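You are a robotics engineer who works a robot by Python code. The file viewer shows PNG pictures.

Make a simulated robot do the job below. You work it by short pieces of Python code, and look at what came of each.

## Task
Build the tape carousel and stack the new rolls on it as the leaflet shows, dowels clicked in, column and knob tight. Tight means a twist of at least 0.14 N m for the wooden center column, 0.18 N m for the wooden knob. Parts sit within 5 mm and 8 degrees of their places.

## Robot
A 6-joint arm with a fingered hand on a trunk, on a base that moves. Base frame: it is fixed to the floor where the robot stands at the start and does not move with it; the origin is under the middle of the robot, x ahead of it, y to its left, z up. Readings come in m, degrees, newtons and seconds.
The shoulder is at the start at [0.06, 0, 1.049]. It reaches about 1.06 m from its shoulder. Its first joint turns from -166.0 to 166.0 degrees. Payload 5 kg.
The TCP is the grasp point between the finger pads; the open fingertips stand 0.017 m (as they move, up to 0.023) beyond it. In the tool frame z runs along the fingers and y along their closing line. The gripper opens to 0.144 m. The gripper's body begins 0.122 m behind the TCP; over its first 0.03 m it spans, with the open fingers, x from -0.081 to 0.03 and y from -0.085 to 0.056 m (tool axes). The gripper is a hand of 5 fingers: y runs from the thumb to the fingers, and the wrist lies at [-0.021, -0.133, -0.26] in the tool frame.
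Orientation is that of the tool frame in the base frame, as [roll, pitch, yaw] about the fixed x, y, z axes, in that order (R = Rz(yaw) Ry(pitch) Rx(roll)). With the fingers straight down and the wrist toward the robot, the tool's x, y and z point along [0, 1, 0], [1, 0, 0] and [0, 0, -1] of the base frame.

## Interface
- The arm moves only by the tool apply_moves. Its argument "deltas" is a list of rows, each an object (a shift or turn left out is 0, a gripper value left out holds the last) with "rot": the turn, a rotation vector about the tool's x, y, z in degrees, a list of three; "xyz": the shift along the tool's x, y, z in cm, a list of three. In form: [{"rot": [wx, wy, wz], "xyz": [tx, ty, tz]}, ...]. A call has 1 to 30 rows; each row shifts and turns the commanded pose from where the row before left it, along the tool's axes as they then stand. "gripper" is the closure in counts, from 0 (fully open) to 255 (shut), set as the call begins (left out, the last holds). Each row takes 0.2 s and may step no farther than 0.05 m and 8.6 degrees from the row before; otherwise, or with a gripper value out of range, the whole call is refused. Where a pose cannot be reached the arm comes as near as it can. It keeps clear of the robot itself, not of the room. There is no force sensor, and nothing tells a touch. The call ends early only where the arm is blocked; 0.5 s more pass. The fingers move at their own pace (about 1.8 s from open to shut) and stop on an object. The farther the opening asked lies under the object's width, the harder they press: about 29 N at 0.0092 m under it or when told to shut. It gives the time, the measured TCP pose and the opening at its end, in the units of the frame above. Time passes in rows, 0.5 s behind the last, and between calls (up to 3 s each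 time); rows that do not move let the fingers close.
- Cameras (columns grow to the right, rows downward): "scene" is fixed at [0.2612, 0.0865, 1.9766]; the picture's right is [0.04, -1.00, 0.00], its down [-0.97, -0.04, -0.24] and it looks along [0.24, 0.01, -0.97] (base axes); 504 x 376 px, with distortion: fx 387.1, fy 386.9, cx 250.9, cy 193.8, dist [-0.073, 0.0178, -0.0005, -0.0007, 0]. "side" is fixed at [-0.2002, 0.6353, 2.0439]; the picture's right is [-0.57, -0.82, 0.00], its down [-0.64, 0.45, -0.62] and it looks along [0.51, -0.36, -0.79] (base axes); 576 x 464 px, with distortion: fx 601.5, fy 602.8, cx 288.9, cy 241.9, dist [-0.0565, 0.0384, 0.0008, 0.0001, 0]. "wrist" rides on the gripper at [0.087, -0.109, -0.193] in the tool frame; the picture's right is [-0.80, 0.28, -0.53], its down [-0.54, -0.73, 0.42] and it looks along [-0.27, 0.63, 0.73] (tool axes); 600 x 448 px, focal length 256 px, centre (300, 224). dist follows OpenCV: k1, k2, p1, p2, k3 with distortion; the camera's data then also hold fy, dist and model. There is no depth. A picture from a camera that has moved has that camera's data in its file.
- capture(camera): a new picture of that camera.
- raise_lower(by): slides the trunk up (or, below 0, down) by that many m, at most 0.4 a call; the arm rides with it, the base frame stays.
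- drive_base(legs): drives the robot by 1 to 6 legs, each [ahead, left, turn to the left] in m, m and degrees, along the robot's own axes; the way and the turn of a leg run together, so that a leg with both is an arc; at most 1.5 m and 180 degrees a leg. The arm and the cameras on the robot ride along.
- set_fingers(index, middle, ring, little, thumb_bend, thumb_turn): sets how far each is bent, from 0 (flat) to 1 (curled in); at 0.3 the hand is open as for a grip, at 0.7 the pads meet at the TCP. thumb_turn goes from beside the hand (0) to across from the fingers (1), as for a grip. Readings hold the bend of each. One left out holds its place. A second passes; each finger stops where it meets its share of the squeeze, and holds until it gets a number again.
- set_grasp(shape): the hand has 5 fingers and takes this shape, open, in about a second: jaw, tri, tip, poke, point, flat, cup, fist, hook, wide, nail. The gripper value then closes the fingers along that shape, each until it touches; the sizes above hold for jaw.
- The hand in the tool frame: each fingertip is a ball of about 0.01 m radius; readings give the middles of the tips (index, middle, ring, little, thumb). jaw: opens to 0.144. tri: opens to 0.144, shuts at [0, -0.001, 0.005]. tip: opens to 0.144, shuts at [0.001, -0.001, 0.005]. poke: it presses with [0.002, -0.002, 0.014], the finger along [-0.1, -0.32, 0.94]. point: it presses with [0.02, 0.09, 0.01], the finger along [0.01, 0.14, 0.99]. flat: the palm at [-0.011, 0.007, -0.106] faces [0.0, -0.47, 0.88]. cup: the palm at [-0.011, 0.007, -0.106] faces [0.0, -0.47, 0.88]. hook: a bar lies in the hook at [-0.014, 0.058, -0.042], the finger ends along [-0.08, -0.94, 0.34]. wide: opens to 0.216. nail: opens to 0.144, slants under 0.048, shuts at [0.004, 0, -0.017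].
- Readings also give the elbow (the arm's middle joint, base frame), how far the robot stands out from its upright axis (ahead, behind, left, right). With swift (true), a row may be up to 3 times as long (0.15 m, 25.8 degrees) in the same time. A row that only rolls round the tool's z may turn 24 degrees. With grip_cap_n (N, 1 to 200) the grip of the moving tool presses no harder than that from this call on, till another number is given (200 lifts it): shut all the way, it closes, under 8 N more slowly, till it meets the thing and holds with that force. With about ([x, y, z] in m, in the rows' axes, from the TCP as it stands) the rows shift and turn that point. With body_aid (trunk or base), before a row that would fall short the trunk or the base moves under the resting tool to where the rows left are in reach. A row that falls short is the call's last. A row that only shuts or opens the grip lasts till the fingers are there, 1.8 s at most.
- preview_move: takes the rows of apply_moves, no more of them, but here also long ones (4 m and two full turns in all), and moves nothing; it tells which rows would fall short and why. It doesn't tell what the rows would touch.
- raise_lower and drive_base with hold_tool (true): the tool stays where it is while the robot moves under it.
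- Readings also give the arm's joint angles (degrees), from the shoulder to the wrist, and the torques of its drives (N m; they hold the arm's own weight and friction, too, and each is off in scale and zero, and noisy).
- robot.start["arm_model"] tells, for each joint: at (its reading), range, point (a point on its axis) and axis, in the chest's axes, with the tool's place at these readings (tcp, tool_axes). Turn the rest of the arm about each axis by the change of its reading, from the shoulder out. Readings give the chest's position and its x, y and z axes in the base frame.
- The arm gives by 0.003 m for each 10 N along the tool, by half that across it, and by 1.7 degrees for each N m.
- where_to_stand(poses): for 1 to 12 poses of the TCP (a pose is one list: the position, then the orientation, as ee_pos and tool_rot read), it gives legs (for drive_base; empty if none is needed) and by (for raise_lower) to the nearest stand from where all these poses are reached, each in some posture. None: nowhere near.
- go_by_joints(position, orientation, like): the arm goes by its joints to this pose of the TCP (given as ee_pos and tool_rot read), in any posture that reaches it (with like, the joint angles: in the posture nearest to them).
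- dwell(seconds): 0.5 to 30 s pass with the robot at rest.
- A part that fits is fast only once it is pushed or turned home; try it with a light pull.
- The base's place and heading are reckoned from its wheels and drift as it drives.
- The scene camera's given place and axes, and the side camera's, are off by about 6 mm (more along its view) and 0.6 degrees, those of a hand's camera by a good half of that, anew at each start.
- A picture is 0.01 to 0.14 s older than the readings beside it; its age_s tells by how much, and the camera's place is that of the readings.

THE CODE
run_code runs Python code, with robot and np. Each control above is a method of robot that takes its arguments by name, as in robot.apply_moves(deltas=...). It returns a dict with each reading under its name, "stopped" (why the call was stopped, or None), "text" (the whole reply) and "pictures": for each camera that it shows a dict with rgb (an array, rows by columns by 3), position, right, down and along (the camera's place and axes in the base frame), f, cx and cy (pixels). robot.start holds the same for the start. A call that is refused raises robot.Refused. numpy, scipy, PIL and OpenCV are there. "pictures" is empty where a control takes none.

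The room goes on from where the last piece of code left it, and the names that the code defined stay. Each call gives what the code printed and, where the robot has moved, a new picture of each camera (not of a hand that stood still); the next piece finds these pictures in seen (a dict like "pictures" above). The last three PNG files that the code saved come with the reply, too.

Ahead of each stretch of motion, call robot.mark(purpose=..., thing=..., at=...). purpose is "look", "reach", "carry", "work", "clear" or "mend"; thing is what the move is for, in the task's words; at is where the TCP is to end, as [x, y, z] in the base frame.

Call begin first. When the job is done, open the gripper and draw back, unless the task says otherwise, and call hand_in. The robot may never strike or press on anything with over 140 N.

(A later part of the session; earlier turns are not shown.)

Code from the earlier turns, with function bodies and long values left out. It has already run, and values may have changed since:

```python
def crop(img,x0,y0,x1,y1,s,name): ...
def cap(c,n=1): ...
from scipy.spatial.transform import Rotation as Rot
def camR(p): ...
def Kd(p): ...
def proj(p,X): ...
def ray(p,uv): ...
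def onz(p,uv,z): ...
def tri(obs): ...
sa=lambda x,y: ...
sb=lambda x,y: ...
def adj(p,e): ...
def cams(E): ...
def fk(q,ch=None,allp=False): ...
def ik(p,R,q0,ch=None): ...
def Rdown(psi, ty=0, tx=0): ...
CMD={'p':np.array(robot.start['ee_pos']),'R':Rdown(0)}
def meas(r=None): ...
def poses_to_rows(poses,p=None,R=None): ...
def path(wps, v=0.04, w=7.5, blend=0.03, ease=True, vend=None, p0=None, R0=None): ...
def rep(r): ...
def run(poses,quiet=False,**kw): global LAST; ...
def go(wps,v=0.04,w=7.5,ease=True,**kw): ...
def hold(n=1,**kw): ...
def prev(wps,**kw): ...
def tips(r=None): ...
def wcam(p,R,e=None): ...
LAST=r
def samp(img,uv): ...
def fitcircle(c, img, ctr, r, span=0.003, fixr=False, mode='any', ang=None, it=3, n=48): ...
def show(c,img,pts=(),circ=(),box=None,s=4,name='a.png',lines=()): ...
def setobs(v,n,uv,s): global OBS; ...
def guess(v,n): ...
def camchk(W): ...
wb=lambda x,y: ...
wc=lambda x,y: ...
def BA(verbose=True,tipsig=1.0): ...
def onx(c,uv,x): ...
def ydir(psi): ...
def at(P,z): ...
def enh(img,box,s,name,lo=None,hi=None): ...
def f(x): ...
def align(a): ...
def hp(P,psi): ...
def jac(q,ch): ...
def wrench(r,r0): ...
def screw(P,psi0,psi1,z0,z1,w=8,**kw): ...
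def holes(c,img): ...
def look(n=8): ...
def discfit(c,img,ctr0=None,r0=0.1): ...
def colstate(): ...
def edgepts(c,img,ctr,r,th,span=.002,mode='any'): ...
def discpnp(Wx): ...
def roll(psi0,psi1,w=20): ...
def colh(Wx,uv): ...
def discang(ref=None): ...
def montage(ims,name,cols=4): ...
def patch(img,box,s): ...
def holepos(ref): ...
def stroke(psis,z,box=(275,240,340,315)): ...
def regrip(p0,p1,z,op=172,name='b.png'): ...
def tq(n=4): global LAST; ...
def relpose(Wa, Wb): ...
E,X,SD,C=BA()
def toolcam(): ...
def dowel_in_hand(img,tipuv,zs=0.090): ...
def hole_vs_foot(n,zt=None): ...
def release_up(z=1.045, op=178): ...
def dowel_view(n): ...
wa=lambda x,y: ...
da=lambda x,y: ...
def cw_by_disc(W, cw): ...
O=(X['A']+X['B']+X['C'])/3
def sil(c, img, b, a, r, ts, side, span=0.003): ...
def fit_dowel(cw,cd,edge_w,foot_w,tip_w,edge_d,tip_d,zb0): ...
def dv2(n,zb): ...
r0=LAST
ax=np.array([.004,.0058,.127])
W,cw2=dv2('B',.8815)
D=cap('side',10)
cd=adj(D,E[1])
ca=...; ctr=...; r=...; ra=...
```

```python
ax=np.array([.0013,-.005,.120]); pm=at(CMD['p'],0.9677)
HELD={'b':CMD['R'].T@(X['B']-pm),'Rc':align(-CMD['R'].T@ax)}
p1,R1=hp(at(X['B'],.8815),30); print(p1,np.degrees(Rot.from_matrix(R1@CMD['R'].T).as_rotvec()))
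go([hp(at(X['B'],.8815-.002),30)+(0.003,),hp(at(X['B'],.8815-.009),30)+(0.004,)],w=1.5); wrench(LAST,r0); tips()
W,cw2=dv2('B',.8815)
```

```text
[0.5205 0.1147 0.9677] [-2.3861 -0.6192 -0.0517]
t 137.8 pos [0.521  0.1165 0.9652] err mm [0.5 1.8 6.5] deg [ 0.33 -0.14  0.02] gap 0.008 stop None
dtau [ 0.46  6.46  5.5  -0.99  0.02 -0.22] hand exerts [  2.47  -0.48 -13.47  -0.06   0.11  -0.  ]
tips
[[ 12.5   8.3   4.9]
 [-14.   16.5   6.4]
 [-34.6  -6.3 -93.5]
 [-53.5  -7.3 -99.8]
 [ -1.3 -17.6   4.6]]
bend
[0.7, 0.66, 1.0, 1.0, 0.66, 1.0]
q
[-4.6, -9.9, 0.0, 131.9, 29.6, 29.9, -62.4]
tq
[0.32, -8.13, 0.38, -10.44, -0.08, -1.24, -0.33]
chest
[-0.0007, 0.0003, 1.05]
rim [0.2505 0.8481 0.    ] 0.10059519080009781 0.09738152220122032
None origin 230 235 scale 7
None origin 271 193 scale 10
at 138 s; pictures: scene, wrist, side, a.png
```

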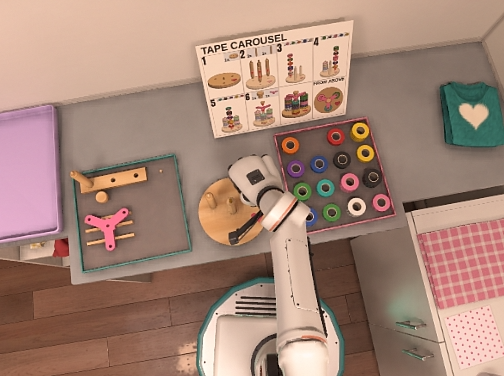

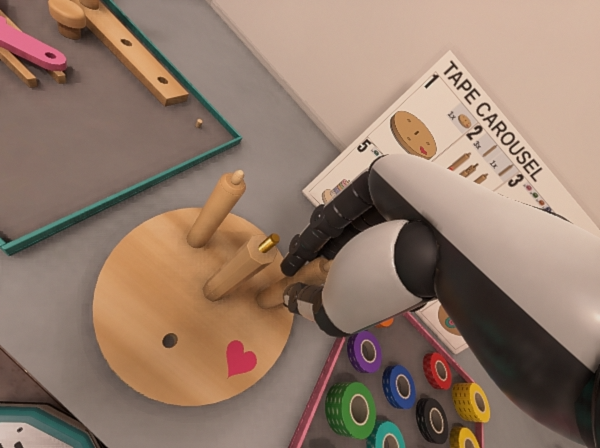

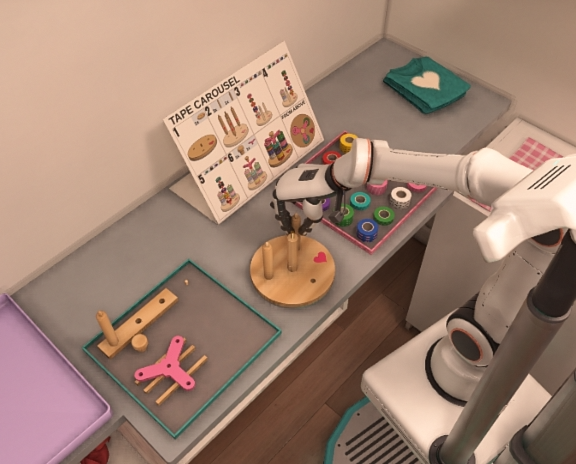

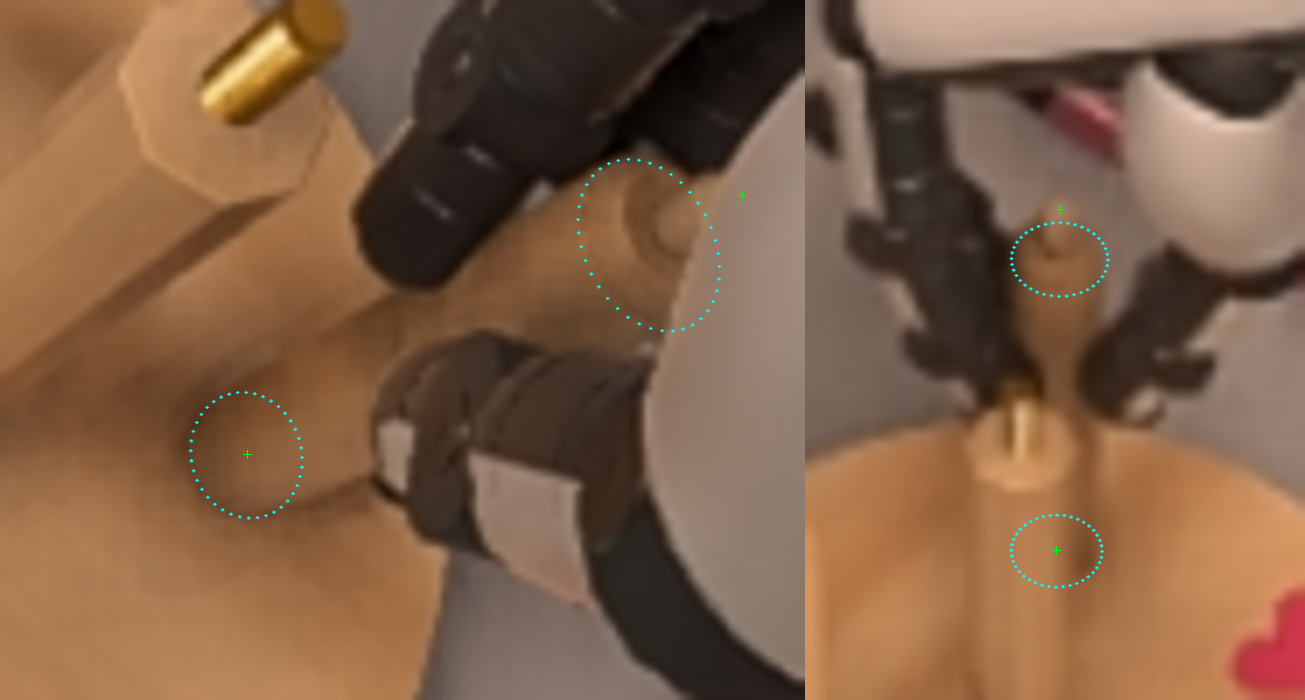

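```python
sh=np.array([0.0,-0.0007,0])
go([hp(at(X['B']+sh,.8815-.0135),30)+(0.003,)]); wrench(LAST,r0); tips()
zs=LAST['ee_pos'][2]
robot.mark(purpose='clear',thing='dowel',at=at(CMD['p'],1.045).tolist())
run([(at(CMD['p'],zs-.007),CMD['R']),(at(CMD['p'],zs-.004),CMD['R'])],quiet=True)
run([(at(CMD['p'],zs-.003),CMD['R'])]*4,gripper=178)
def ring(cw2,img,n,g=None):
    ca,ra,res,k=fitcircle(cw2,img,at(X[n] if g is None else g,.8815+.114),.0072,span=.002,fixr=True,mode='up',ang=np.arange(0,360,6.)); print('ring',n,(ca-X[n])*1000,res,k); return ca
W=cap('wrist',12); cw2=cw_by_disc(W,adj(W,E[2])); ca=ring(cw2,W['rgb'],'A'); cb=ring(cw2,W['rgb'],'B'); D=cap('side',8); cd=adj(D,E[1])
_=show(cw2,W['rgb'],pts=[at(X[n],.8815+.1265) for n in 'AB'],circ=[(ca,.0072),(cb,.0072),(X['B'],.0103),(X['A'],.0103)],box=(180,160,350,335),s=6,name='a.png')
_=show(cd,D['rgb'],pts=[at(X['A'],.8815+.1265),at(O,.8815+.135),at(X['B'],.8815+.1265)],circ=[(X['A'],.011),(at(X['A'],.8815+.109),.011),(at(O,.8815+.115),.0123),(X['B'],.011),(at(X['B'],.8815+.109),.011)],box=(245,200,340,310),s=10,name='b.png')
```

```text
t 138.8 pos [0.5211 0.1164 0.9649] err mm [ 0.6  2.4 10.7] deg [ 0.38 -0.23 -0.07] gap 0.0083 stop None
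dtau [ 1.38  8.13  7.42 -1.8  -0.16 -0.35] hand exerts [  1.77  -2.87 -16.63  -0.26   0.2   -0.12]
tips
[[ 12.5   8.3   4.9]
 [-14.   16.5   6.4]
 [-34.6  -6.3 -93.5]
 [-53.5  -7.3 -99.8]
 [ -1.3 -17.6   4.6]]
bend
[0.7, 0.66, 1.0, 1.0, 0.66, 1.0]
q
[-4.5, -9.8, 0.0, 132.0, 30.0, 29.8, -62.9]
tq
[1.24, -6.46, 0.11, -8.52, -0.89, -1.42, -0.46]
chest
[-0.0012, 0.0003, 1.0501]
t 140.7 pos [0.5188 0.1138 0.9609] err mm [-1.7 -0.2 -1. ] deg [0.08 0.29 0.02] gap 0.0445 stop None
rim [-0.0757 -0.3953  0.    ] 0.10046590050874797 0.08401333967779367
ring A [  0.0196  -0.2434 114.0338] 0.2663205268932135 0.9666666666666667
ring B [  0.421   -2.2313 114.0304] 0.27707640047988474 0.9166666666666666
a.png origin 180 160 scale 6
b.png origin 245 200 scale 10
at 141 s; pictures: scene, wrist, side, a.png, b.png
```

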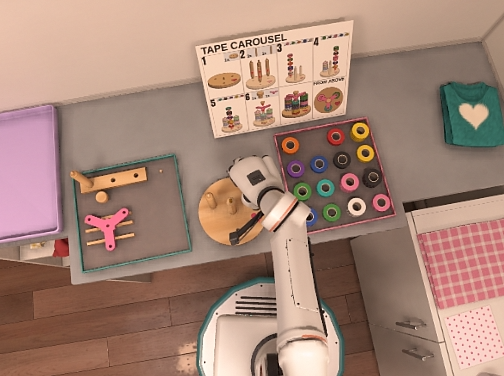

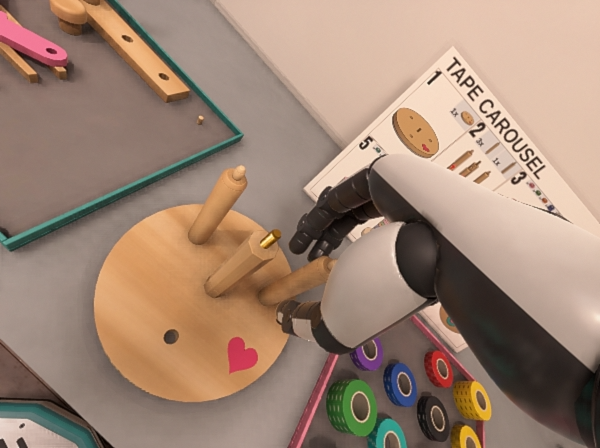

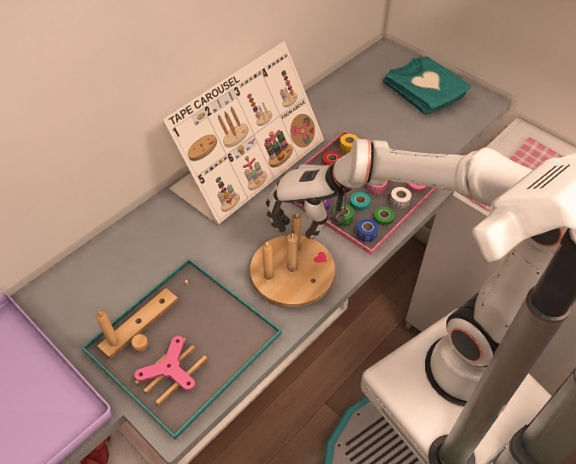

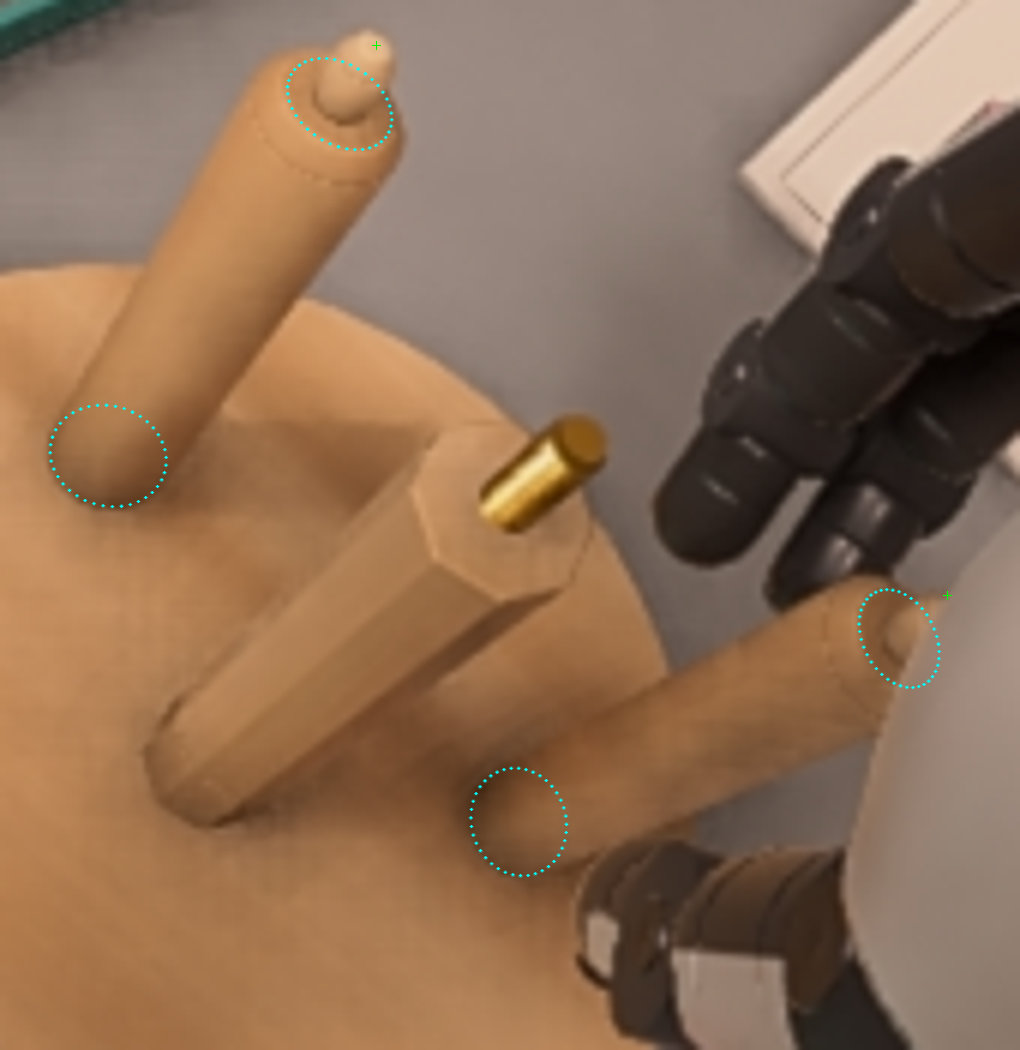

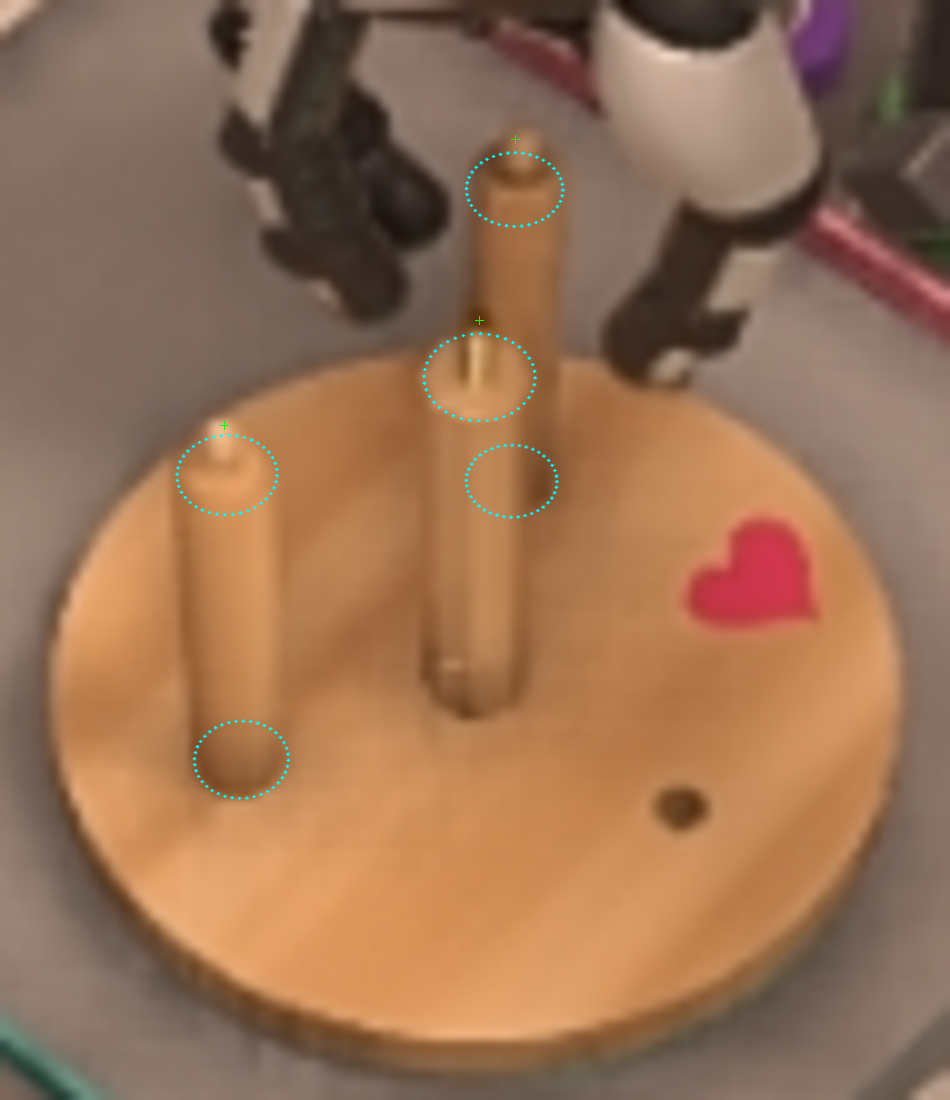

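```python
g=X['d1']-Rdown(10)@np.array([-0.0005,0.002,0])
robot.mark(purpose='reach',thing='dowel',at=at(g,0.968).tolist())
up=-CMD['R'][:,2]
go([(at(CMD['p'],1.045),Rdown(30),0.03),(at(g,1.04),Rdown(10)),(at(g,0.968),Rdown(10),0.022)]); tips()
W=cap('wrist',12); c=toolcam(); zt=0.968+.0005
cr,r,res,k=fitcircle(c,W['rgb'],[0,0.002,zt-(.880+.114)],.0072,span=.003,fixr=True,mode='any',ang=np.arange(0,360,6.)); print(cr*1000,res,k)
cf,r,res,k=fitcircle(c,W['rgb'],[0,0.002,zt-.880],.0103,span=.003,fixr=True,ang=np.arange(-135,35,5.)); print(cf*1000,res,k)
_=show(c,W['rgb'],circ=[(cr,.0072),(cf,.0103)],box=(230,235,345,335),s=9,name='a.png')
```

```text
t 145.7 pos [0.5429 0.5856 0.9712] err mm [1.4 0.1 3.2] deg [ 0.2   0.03 -0.  ] gap 0.0453 stop None
tips
[[ 12.4  32.6   4.7]
 [-11.6  31.1   4.6]
 [-34.6  -9.8 -78.6]
 [-51.9 -12.5 -88.1]
 [  0.4 -33.1   4.1]]
bend
[0.58, 0.58, 0.95, 0.96, 0.57, 1.0]
q
[-56.7, 36.0, 0.0, 70.6, -50.1, 59.9, 47.2]
tq
[0.17, -32.19, 0.16, -16.55, -1.64, -1.67, -0.1]
chest
[0.001, 0.0023, 1.0477]
[ -1.5395   3.3873 -25.5   ] 0.9787903690218289 1.0
[ 0.4954  0.0741 88.5   ] 0.21734534354851504 1.0
a.png origin 230 235 scale 9
at 146 s; pictures: scene, wrist, side, a.png
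```

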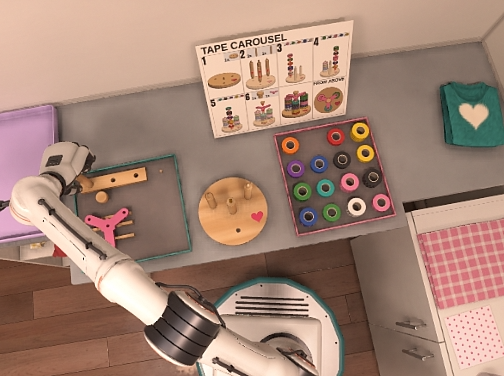

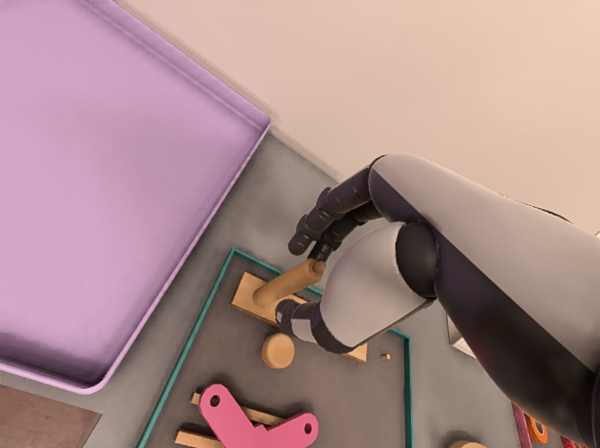

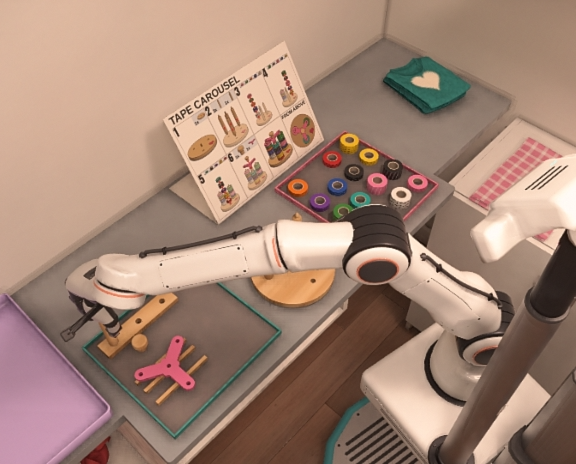

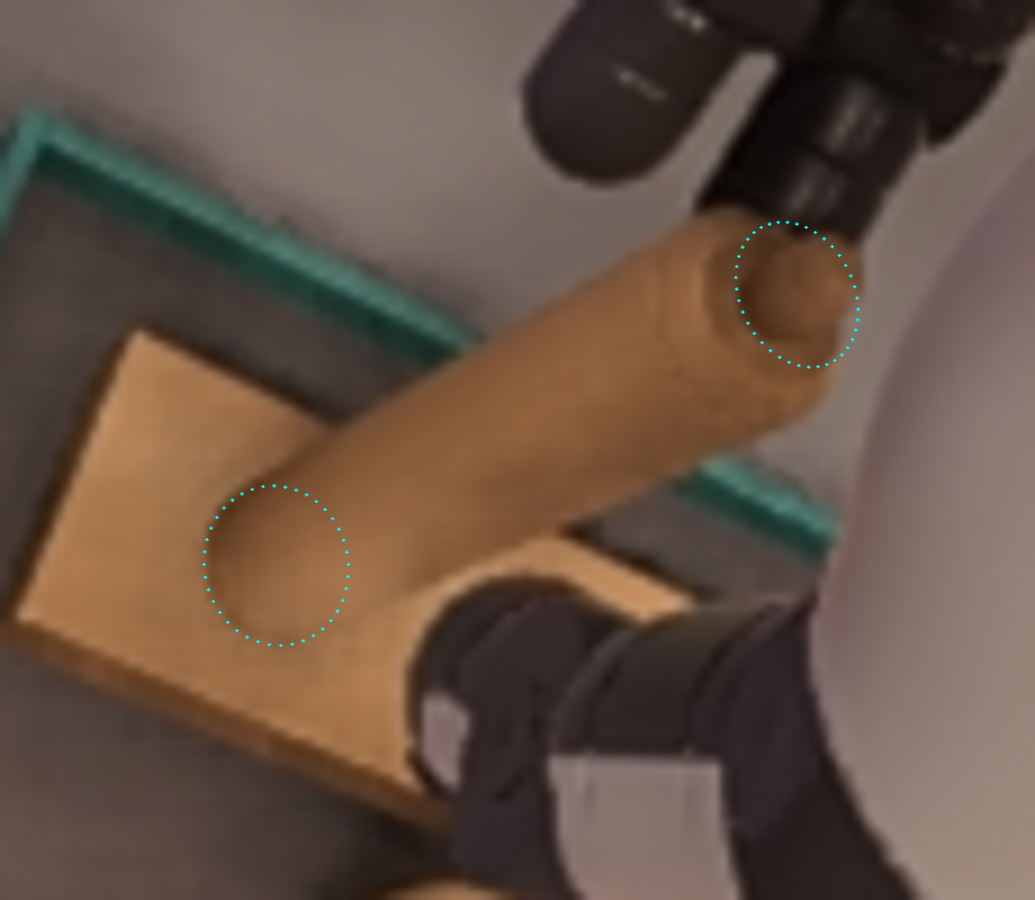

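```python
hold(1,gripper=239); tips()
g=X['C']-Rdown(-55)@np.array([0,0.002,0])
robot.mark(purpose='carry',thing='dowel',at=at(g,0.971).tolist())
go([(at(CMD['p'],1.01),None,0.018),([0.52,0.50,1.042],Rdown(0)),([0.425,0.22,1.042],Rdown(-48)),(at(g,1.035),Rdown(-55),0.03),(at(g,0.997),None,0.018)]); tips()
W=cap('wrist',14); cw=adj(W,E[2]); cw2=cw_by_disc(W,cw); D=cap('side',8); cd=adj(D,E[1]); zb=.8815+.026; n='C'
_=show(cw2,W['rgb'],pts=[X[n],at(X[n],zb+.1265)],circ=[(at(X[n],zb),.0103),(at(X[n],zb+.109),.011),(X[n],.006)],box=(230,235,345,335),s=9,name='a.png')
u=proj(cd,X[n]); _=show(cd,D['rgb'],pts=[X[n],at(X[n],zb+.1265)],circ=[(at(X[n],zb),.011),(at(X[n],zb+.109),.011)],box=(u[0]-30,u[1]-55,u[0]+30,u[1]+15),s=14,name='b.png')
enh(W['rgb'],(230,235,345,335),9,'c.png')
```

```text
t 147.2 pos [0.543  0.5856 0.9707] err mm [1.5 0.1 2.7] deg [ 0.2   0.03 -0.  ] gap 0.0146 stop None
tips
[[ 12.7  16.    5.3]
 [-12.6  14.8   4.9]
 [-35.  -10.2 -86.2]
 [-50.6  -9.7 -94.5]
 [  0.8 -18.2   3.1]]
bend
[0.67, 0.68, 0.99, 1.0, 0.65, 1.0]
q
[-56.7, 36.1, 0.0, 70.6, -50.2, 59.9, 47.3]
tq
[-0.64, -32.48, 0.05, -16.87, -1.76, -1.58, -0.05]
chest
[0.0011, 0.0024, 1.0477]
t 152.3 pos [0.4234 0.1383 0.9979] err mm [0.6 1.4 0.9] deg [-0.03  0.22 -0.  ] gap 0.0143 stop None
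tips
[[  13.    15.6    5. ]
 [ -12.6   14.8    4.9]
 [ -35.8   -5.9  -93.1]
 [ -52.1   -7.7 -100.8]
 [   0.8  -18.2    3.1]]
bend
[0.67, 0.68, 1.0, 1.0, 0.65, 1.0]
q
[-40.8, -10.9, 0.0, 127.0, -63.9, 86.6, 85.2]
tq
[0.1, -11.86, 0.54, -14.43, -2.33, -0.4, -0.02]
chest
[0.001, 0.0, 1.0485]
rim [0.2654 0.2275 0.    ] 0.10034315050143487 0.11246794927086134
a.png origin 230 235 scale 9
b.png origin 283 225 scale 14
at 152 s; pictures: scene, wrist, side, a.png, b.png, c.png
```

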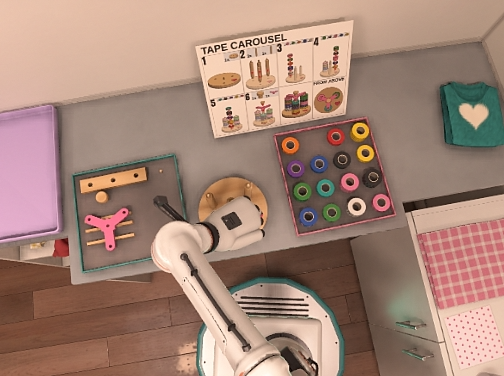

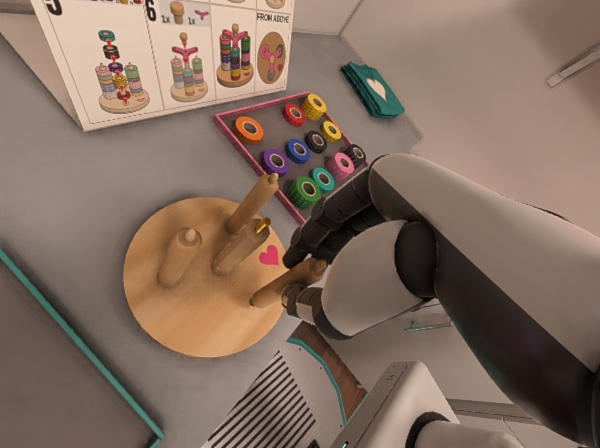

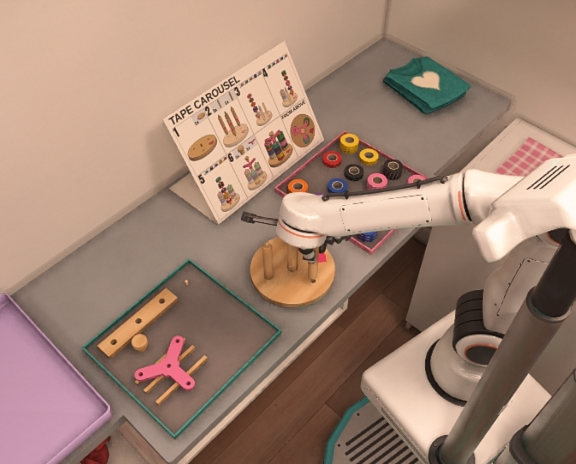

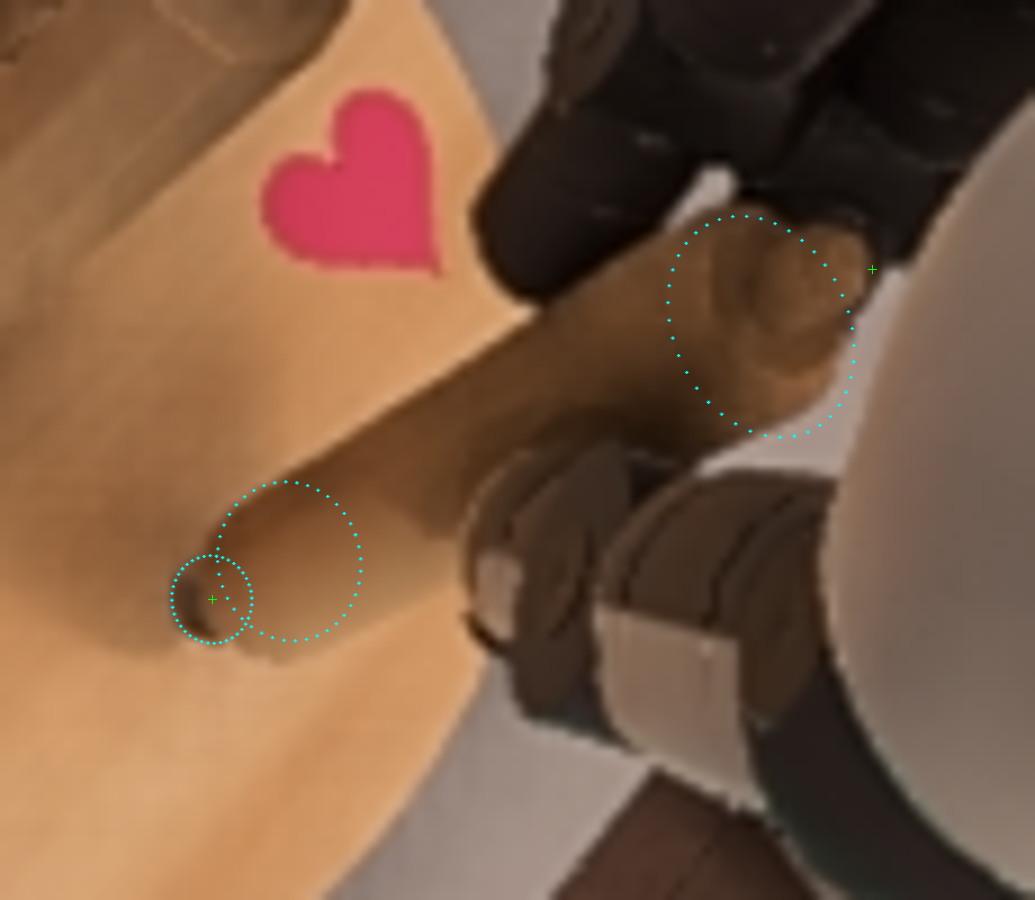

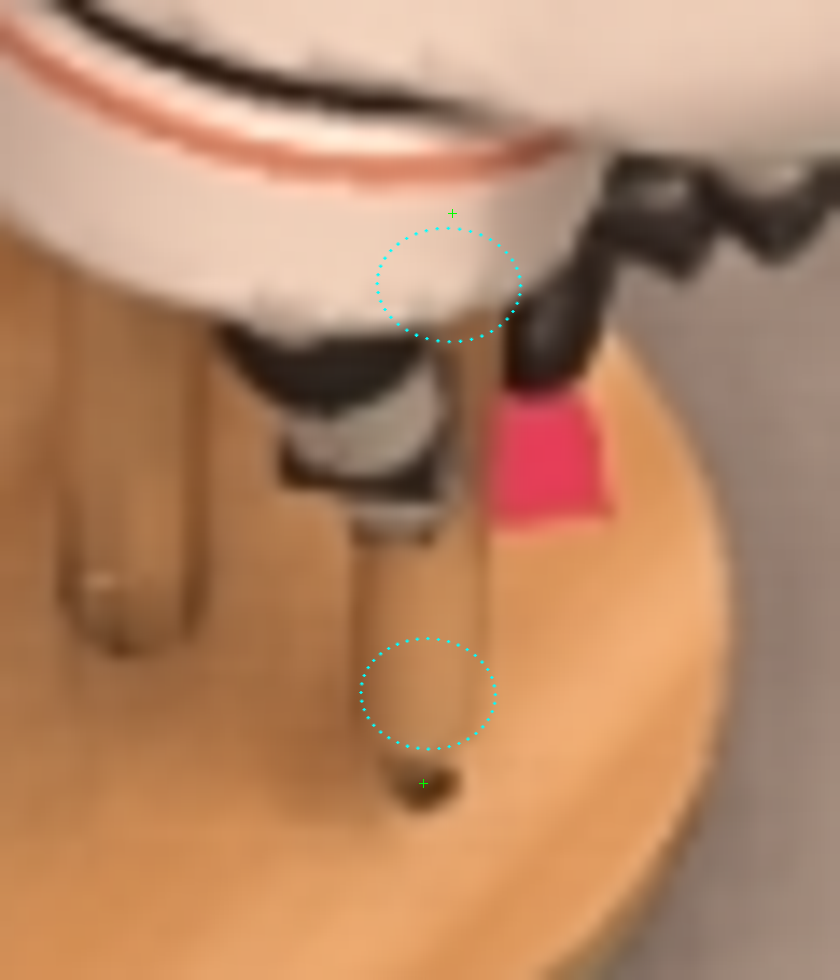

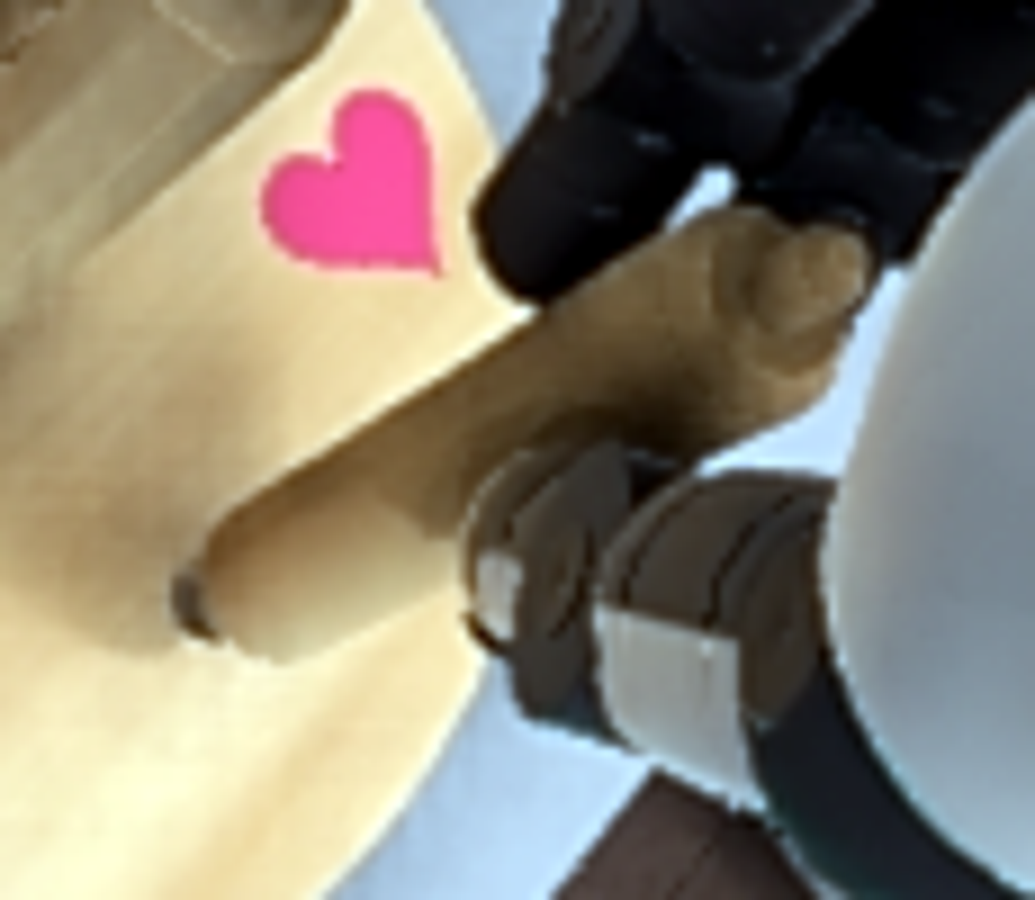

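```python
da=lambda x,y:np.array([283+x/14,225+y/14])
b,a,bw=fit_dowel(cw2,cd,[wa(*p) for p in [(260,490),(400,400),(520,320),(670,232),(340,638),(440,592),(720,452),(780,422)]],[wa(*p) for p in [(201,575),(212,622),(250,657)]],wa(846,257),[da(*p) for p in [(352,600),(352,680),(491,560),(487,660),(497,420)]],None,0.9979-.0895)
print((bw-X['C'])*1000,b*1000,a)
HELD={'b':b,'Rc':align(a)}
go([hp(at(X['C'],.8815+.018),-55)+(0.006,)]); tips()
W=cap('wrist',14); cw=adj(W,E[2]); cw2=cw_by_disc(W,cw); D=cap('side',6); cd=adj(D,E[1]); zb=.8815+.018
_=show(cw2,W['rgb'],pts=[X[n],at(X[n],zb+.1265)],circ=[(at(X[n],zb),.0103),(at(X[n],zb+.109),.011),(X[n],.006)],box=(230,235,345,335),s=9,name='a.png')
u=proj(cd,X[n]); _=show(cd,D['rgb'],pts=[X[n],at(X[n],zb+.1265)],circ=[(at(X[n],zb),.011),(at(X[n],zb+.109),.011)],box=(u[0]-30,u[1]-55,u[0]+30,u[1]+15),s=14,name='b.png')
```

```text
cost 3.134948091925421 [-0.3 -0.2  0.5 -1.2 -1.1 -0.2 -0.6 -0.6  0.1 -0.4  0.2  0.4  0.1 -0.2  0.3  0.7  0.2 -0.3 -1.2] 
foot [0.4229 0.1384 0.9072] tool foot [ 0.1725 -1.921  88.4167] axis [-0.0099 -0.0257  0.9996] tool vs cmd [ 1.3928  0.135  -1.3417]
[-1.0277  3.1982 25.7882] [ 0.9926 -1.2093 89.7588] [-0.0144 -0.0254  0.9996]
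t 153.4 pos [0.4212 0.1362 0.9907] err mm [-0.2  1.4  1.5] deg [0.08 0.33 0.09] gap 0.0141 stop None
tips
[[  13.    15.6    5. ]
 [ -12.6   14.8    4.9]
 [ -35.8   -5.9  -93.1]
 [ -52.1   -7.7 -100.8]
 [   0.8  -18.2    3.1]]
bend
[0.67, 0.68, 1.0, 1.0, 0.65, 1.0]
q
[-41.9, -11.3, 0.0, 128.9, -65.2, 85.6, 88.5]
tq
[0.23, -11.22, 0.43, -14.29, -2.3, -0.39, -0.13]
chest
[0.0009, 0.0, 1.0485]
rim [ 1.2255 -0.8714  0.    ] 0.10016970645628942 0.12356627665682796
a.png origin 230 235 scale 9
b.png origin 283 225 scale 14
at 153 s; pictures: scene, wrist, side, a.png, b.png
```

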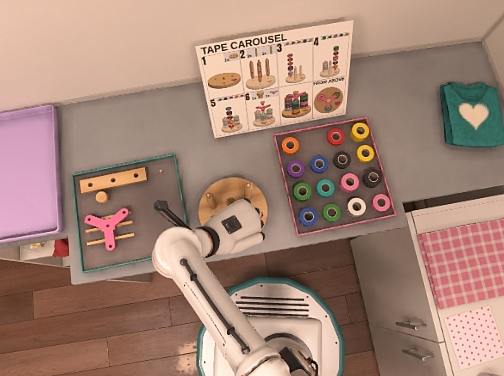

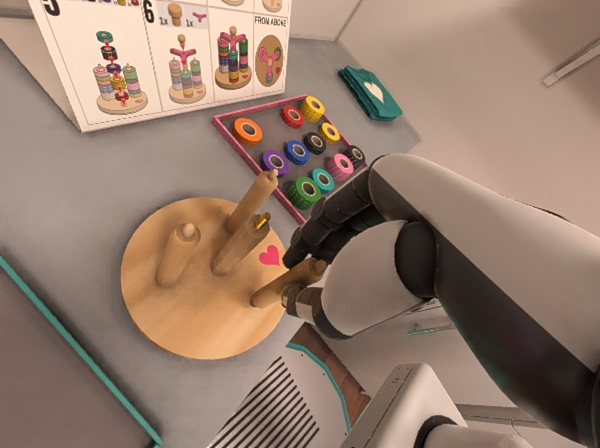

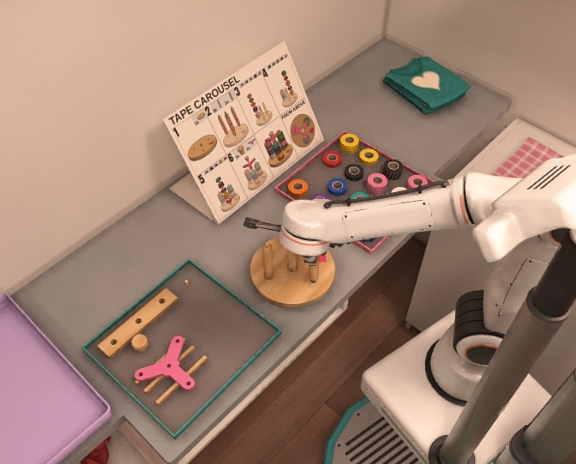

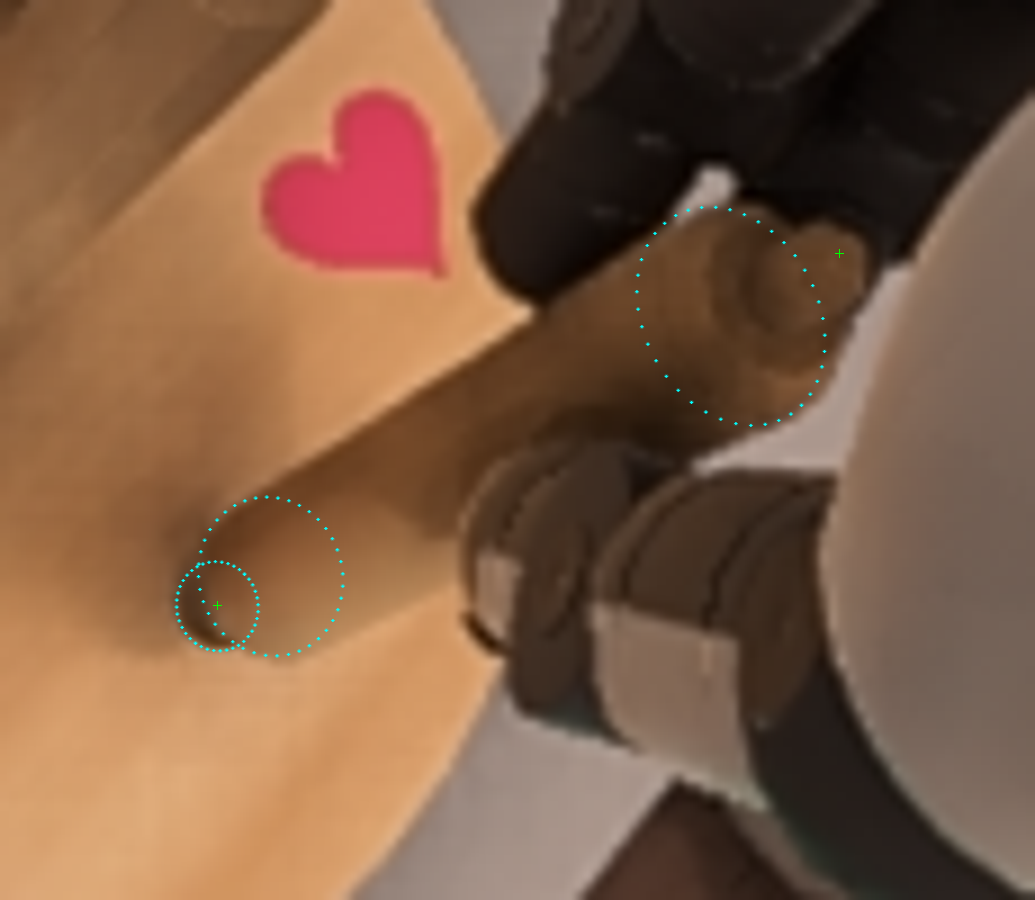

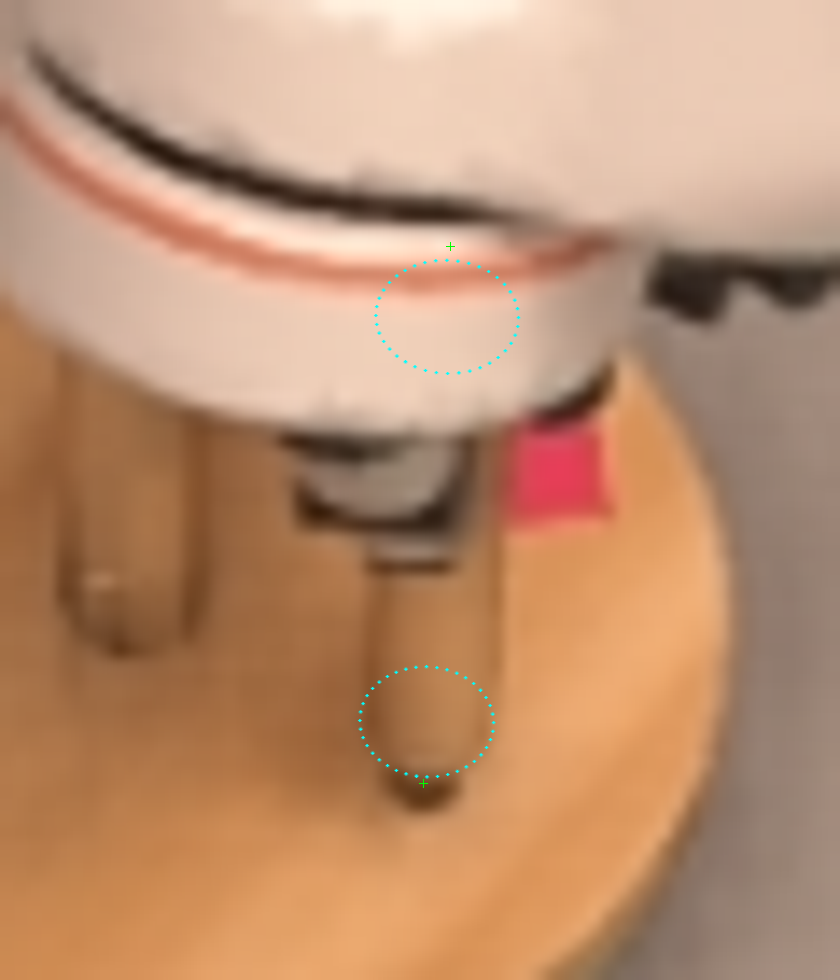

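```python
r0=LAST
go([hp(at(X['C'],.8815+.005),-55)+(0.004,)]); w=wrench(LAST,r0)
if LAST['ee_pos'][2]-CMD['p'][2]<0.0035 and w[2]>-7:
    robot.mark(purpose='work',thing='dowel',at=at(X['C'],0.970).tolist())
    go([hp(at(X['C'],.8815-.0115),-55)+(0.004,)]); wrench(LAST,r0); tips()
W,cw2=dv2('C',.8815)
for k in 'ABC': ring(cw2,W['rgb'],k)
```

```text
t 154.6 pos [0.4222 0.1359 0.9799] err mm [0.8 1.1 3.7] deg [ 0.03  0.05 -0.01] gap 0.0142 stop None
dtau [-0.13  1.11  1.6   0.56  0.11 -0.02] hand exerts [-0.63  0.05 -3.64  0.04 -0.08 -0.01]
rim [-0.7285  0.4012  0.    ] 0.10001339247614907 0.08239680310065389
None origin 230 235 scale 7
None origin 288 226 scale 10
ring A [  0.9201   0.8064 114.0338] 0.32619104105912394 0.95
ring B [  1.1872  -2.3634 114.0304] 0.4359156481290737 0.9666666666666667
ring C [ -0.073    0.3483 114.047 ] 0.6363872500018847 1.0
at 155 s; pictures: scene, wrist, side, a.png
```

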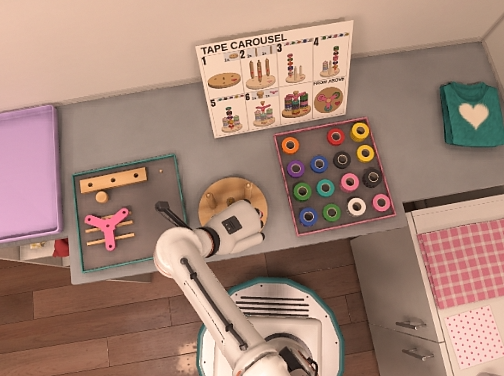

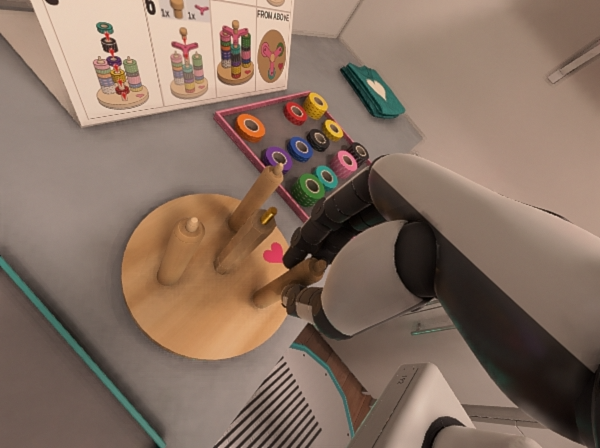

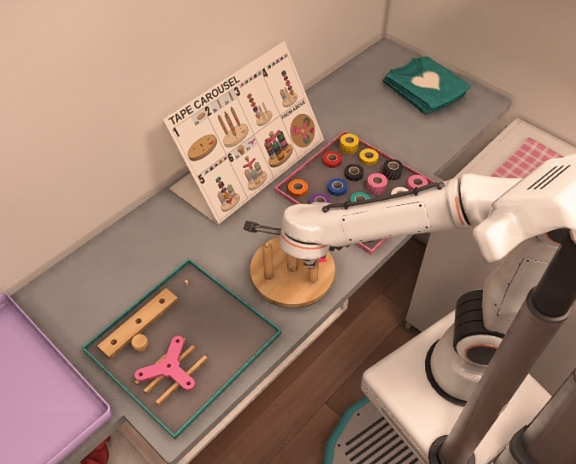

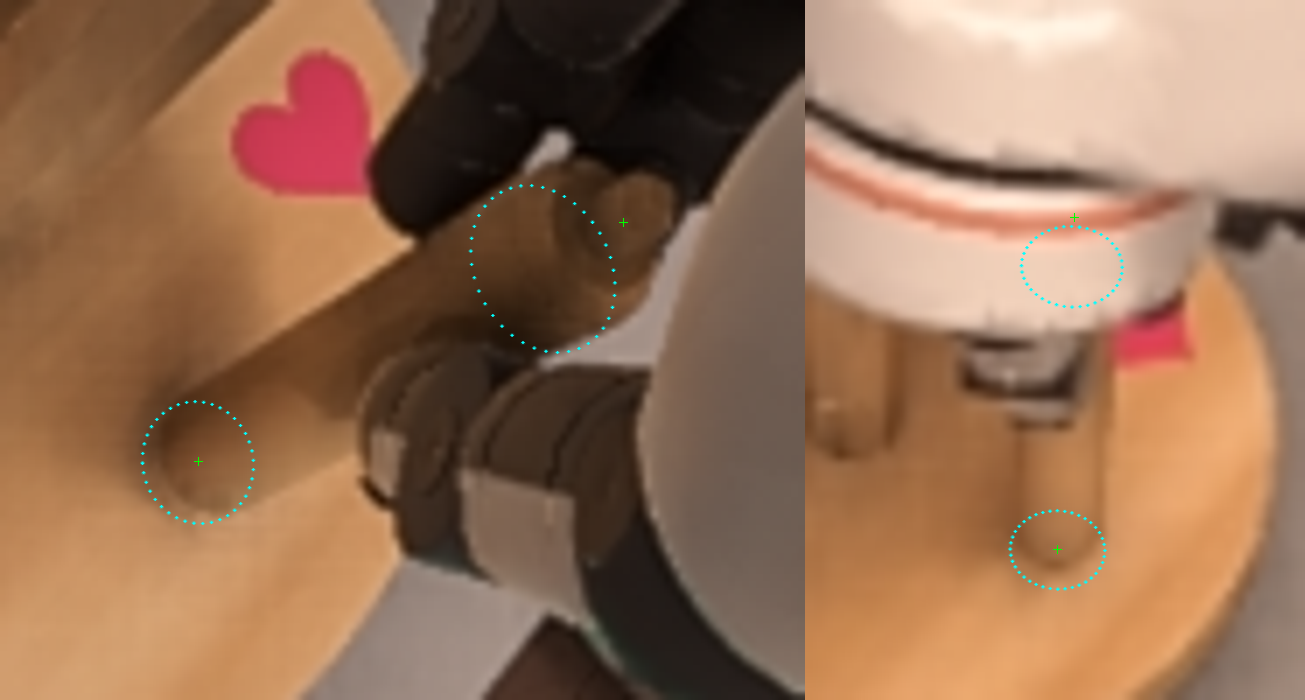

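```python
robot.mark(purpose='work',thing='dowel',at=at(X['C'],0.971).tolist())
go([hp(at(X['C'],.8815-.003),-55)+(0.004,)]); w=wrench(LAST,r0)
if LAST['ee_pos'][2]<0.9785:
    go([hp(at(X['C'],.8815-.0115),-55)+(0.004,)]); wrench(LAST,r0); tips()
W,cw2=dv2('C',.8815); Wp=W
```

```text
t 155.7 pos [0.4229 0.1355 0.9755] err mm [1.5 0.7 7.3] deg [ 0.09 -0.03 -0.01] gap 0.0144 stop None
dtau [-0.89  3.87  4.84  1.4   0.21 -0.04] hand exerts [ -1.54   0.73 -11.56  -0.17  -0.42  -0.04]
t 156.9 pos [0.4222 0.137  0.969 ] err mm [0.8 2.2 9.3] deg [ 0.15 -0.11  0.19] gap 0.0152 stop None
dtau [-0.46  5.57  7.96  2.31  0.18 -0.17] hand exerts [ -1.83  -0.37 -18.6    0.14  -0.45   0.12]
tips
[[  11.6   14.8    5.6]
 [ -13.2   13.     3.5]
 [ -35.8   -5.9  -93.1]
 [ -52.1   -7.7 -100.8]
 [   0.8  -18.2    3.1]]
bend
[0.68, 0.69, 1.0, 1.0, 0.65, 1.0]
q
[-41.9, -9.5, 0.0, 130.6, -64.8, 81.9, 92.5]
tq
[-0.23, -5.65, 0.54, -6.33, 0.01, -0.21, -0.3]
chest
[-0.0014, -0.0007, 1.048]
rim [ 0.2243 -0.5263  0.    ] 0.10038838770310697 0.08093652696428144
None origin 230 235 scale 7
None origin 288 226 scale 10
at 157 s; pictures: scene, wrist, side, a.png
```

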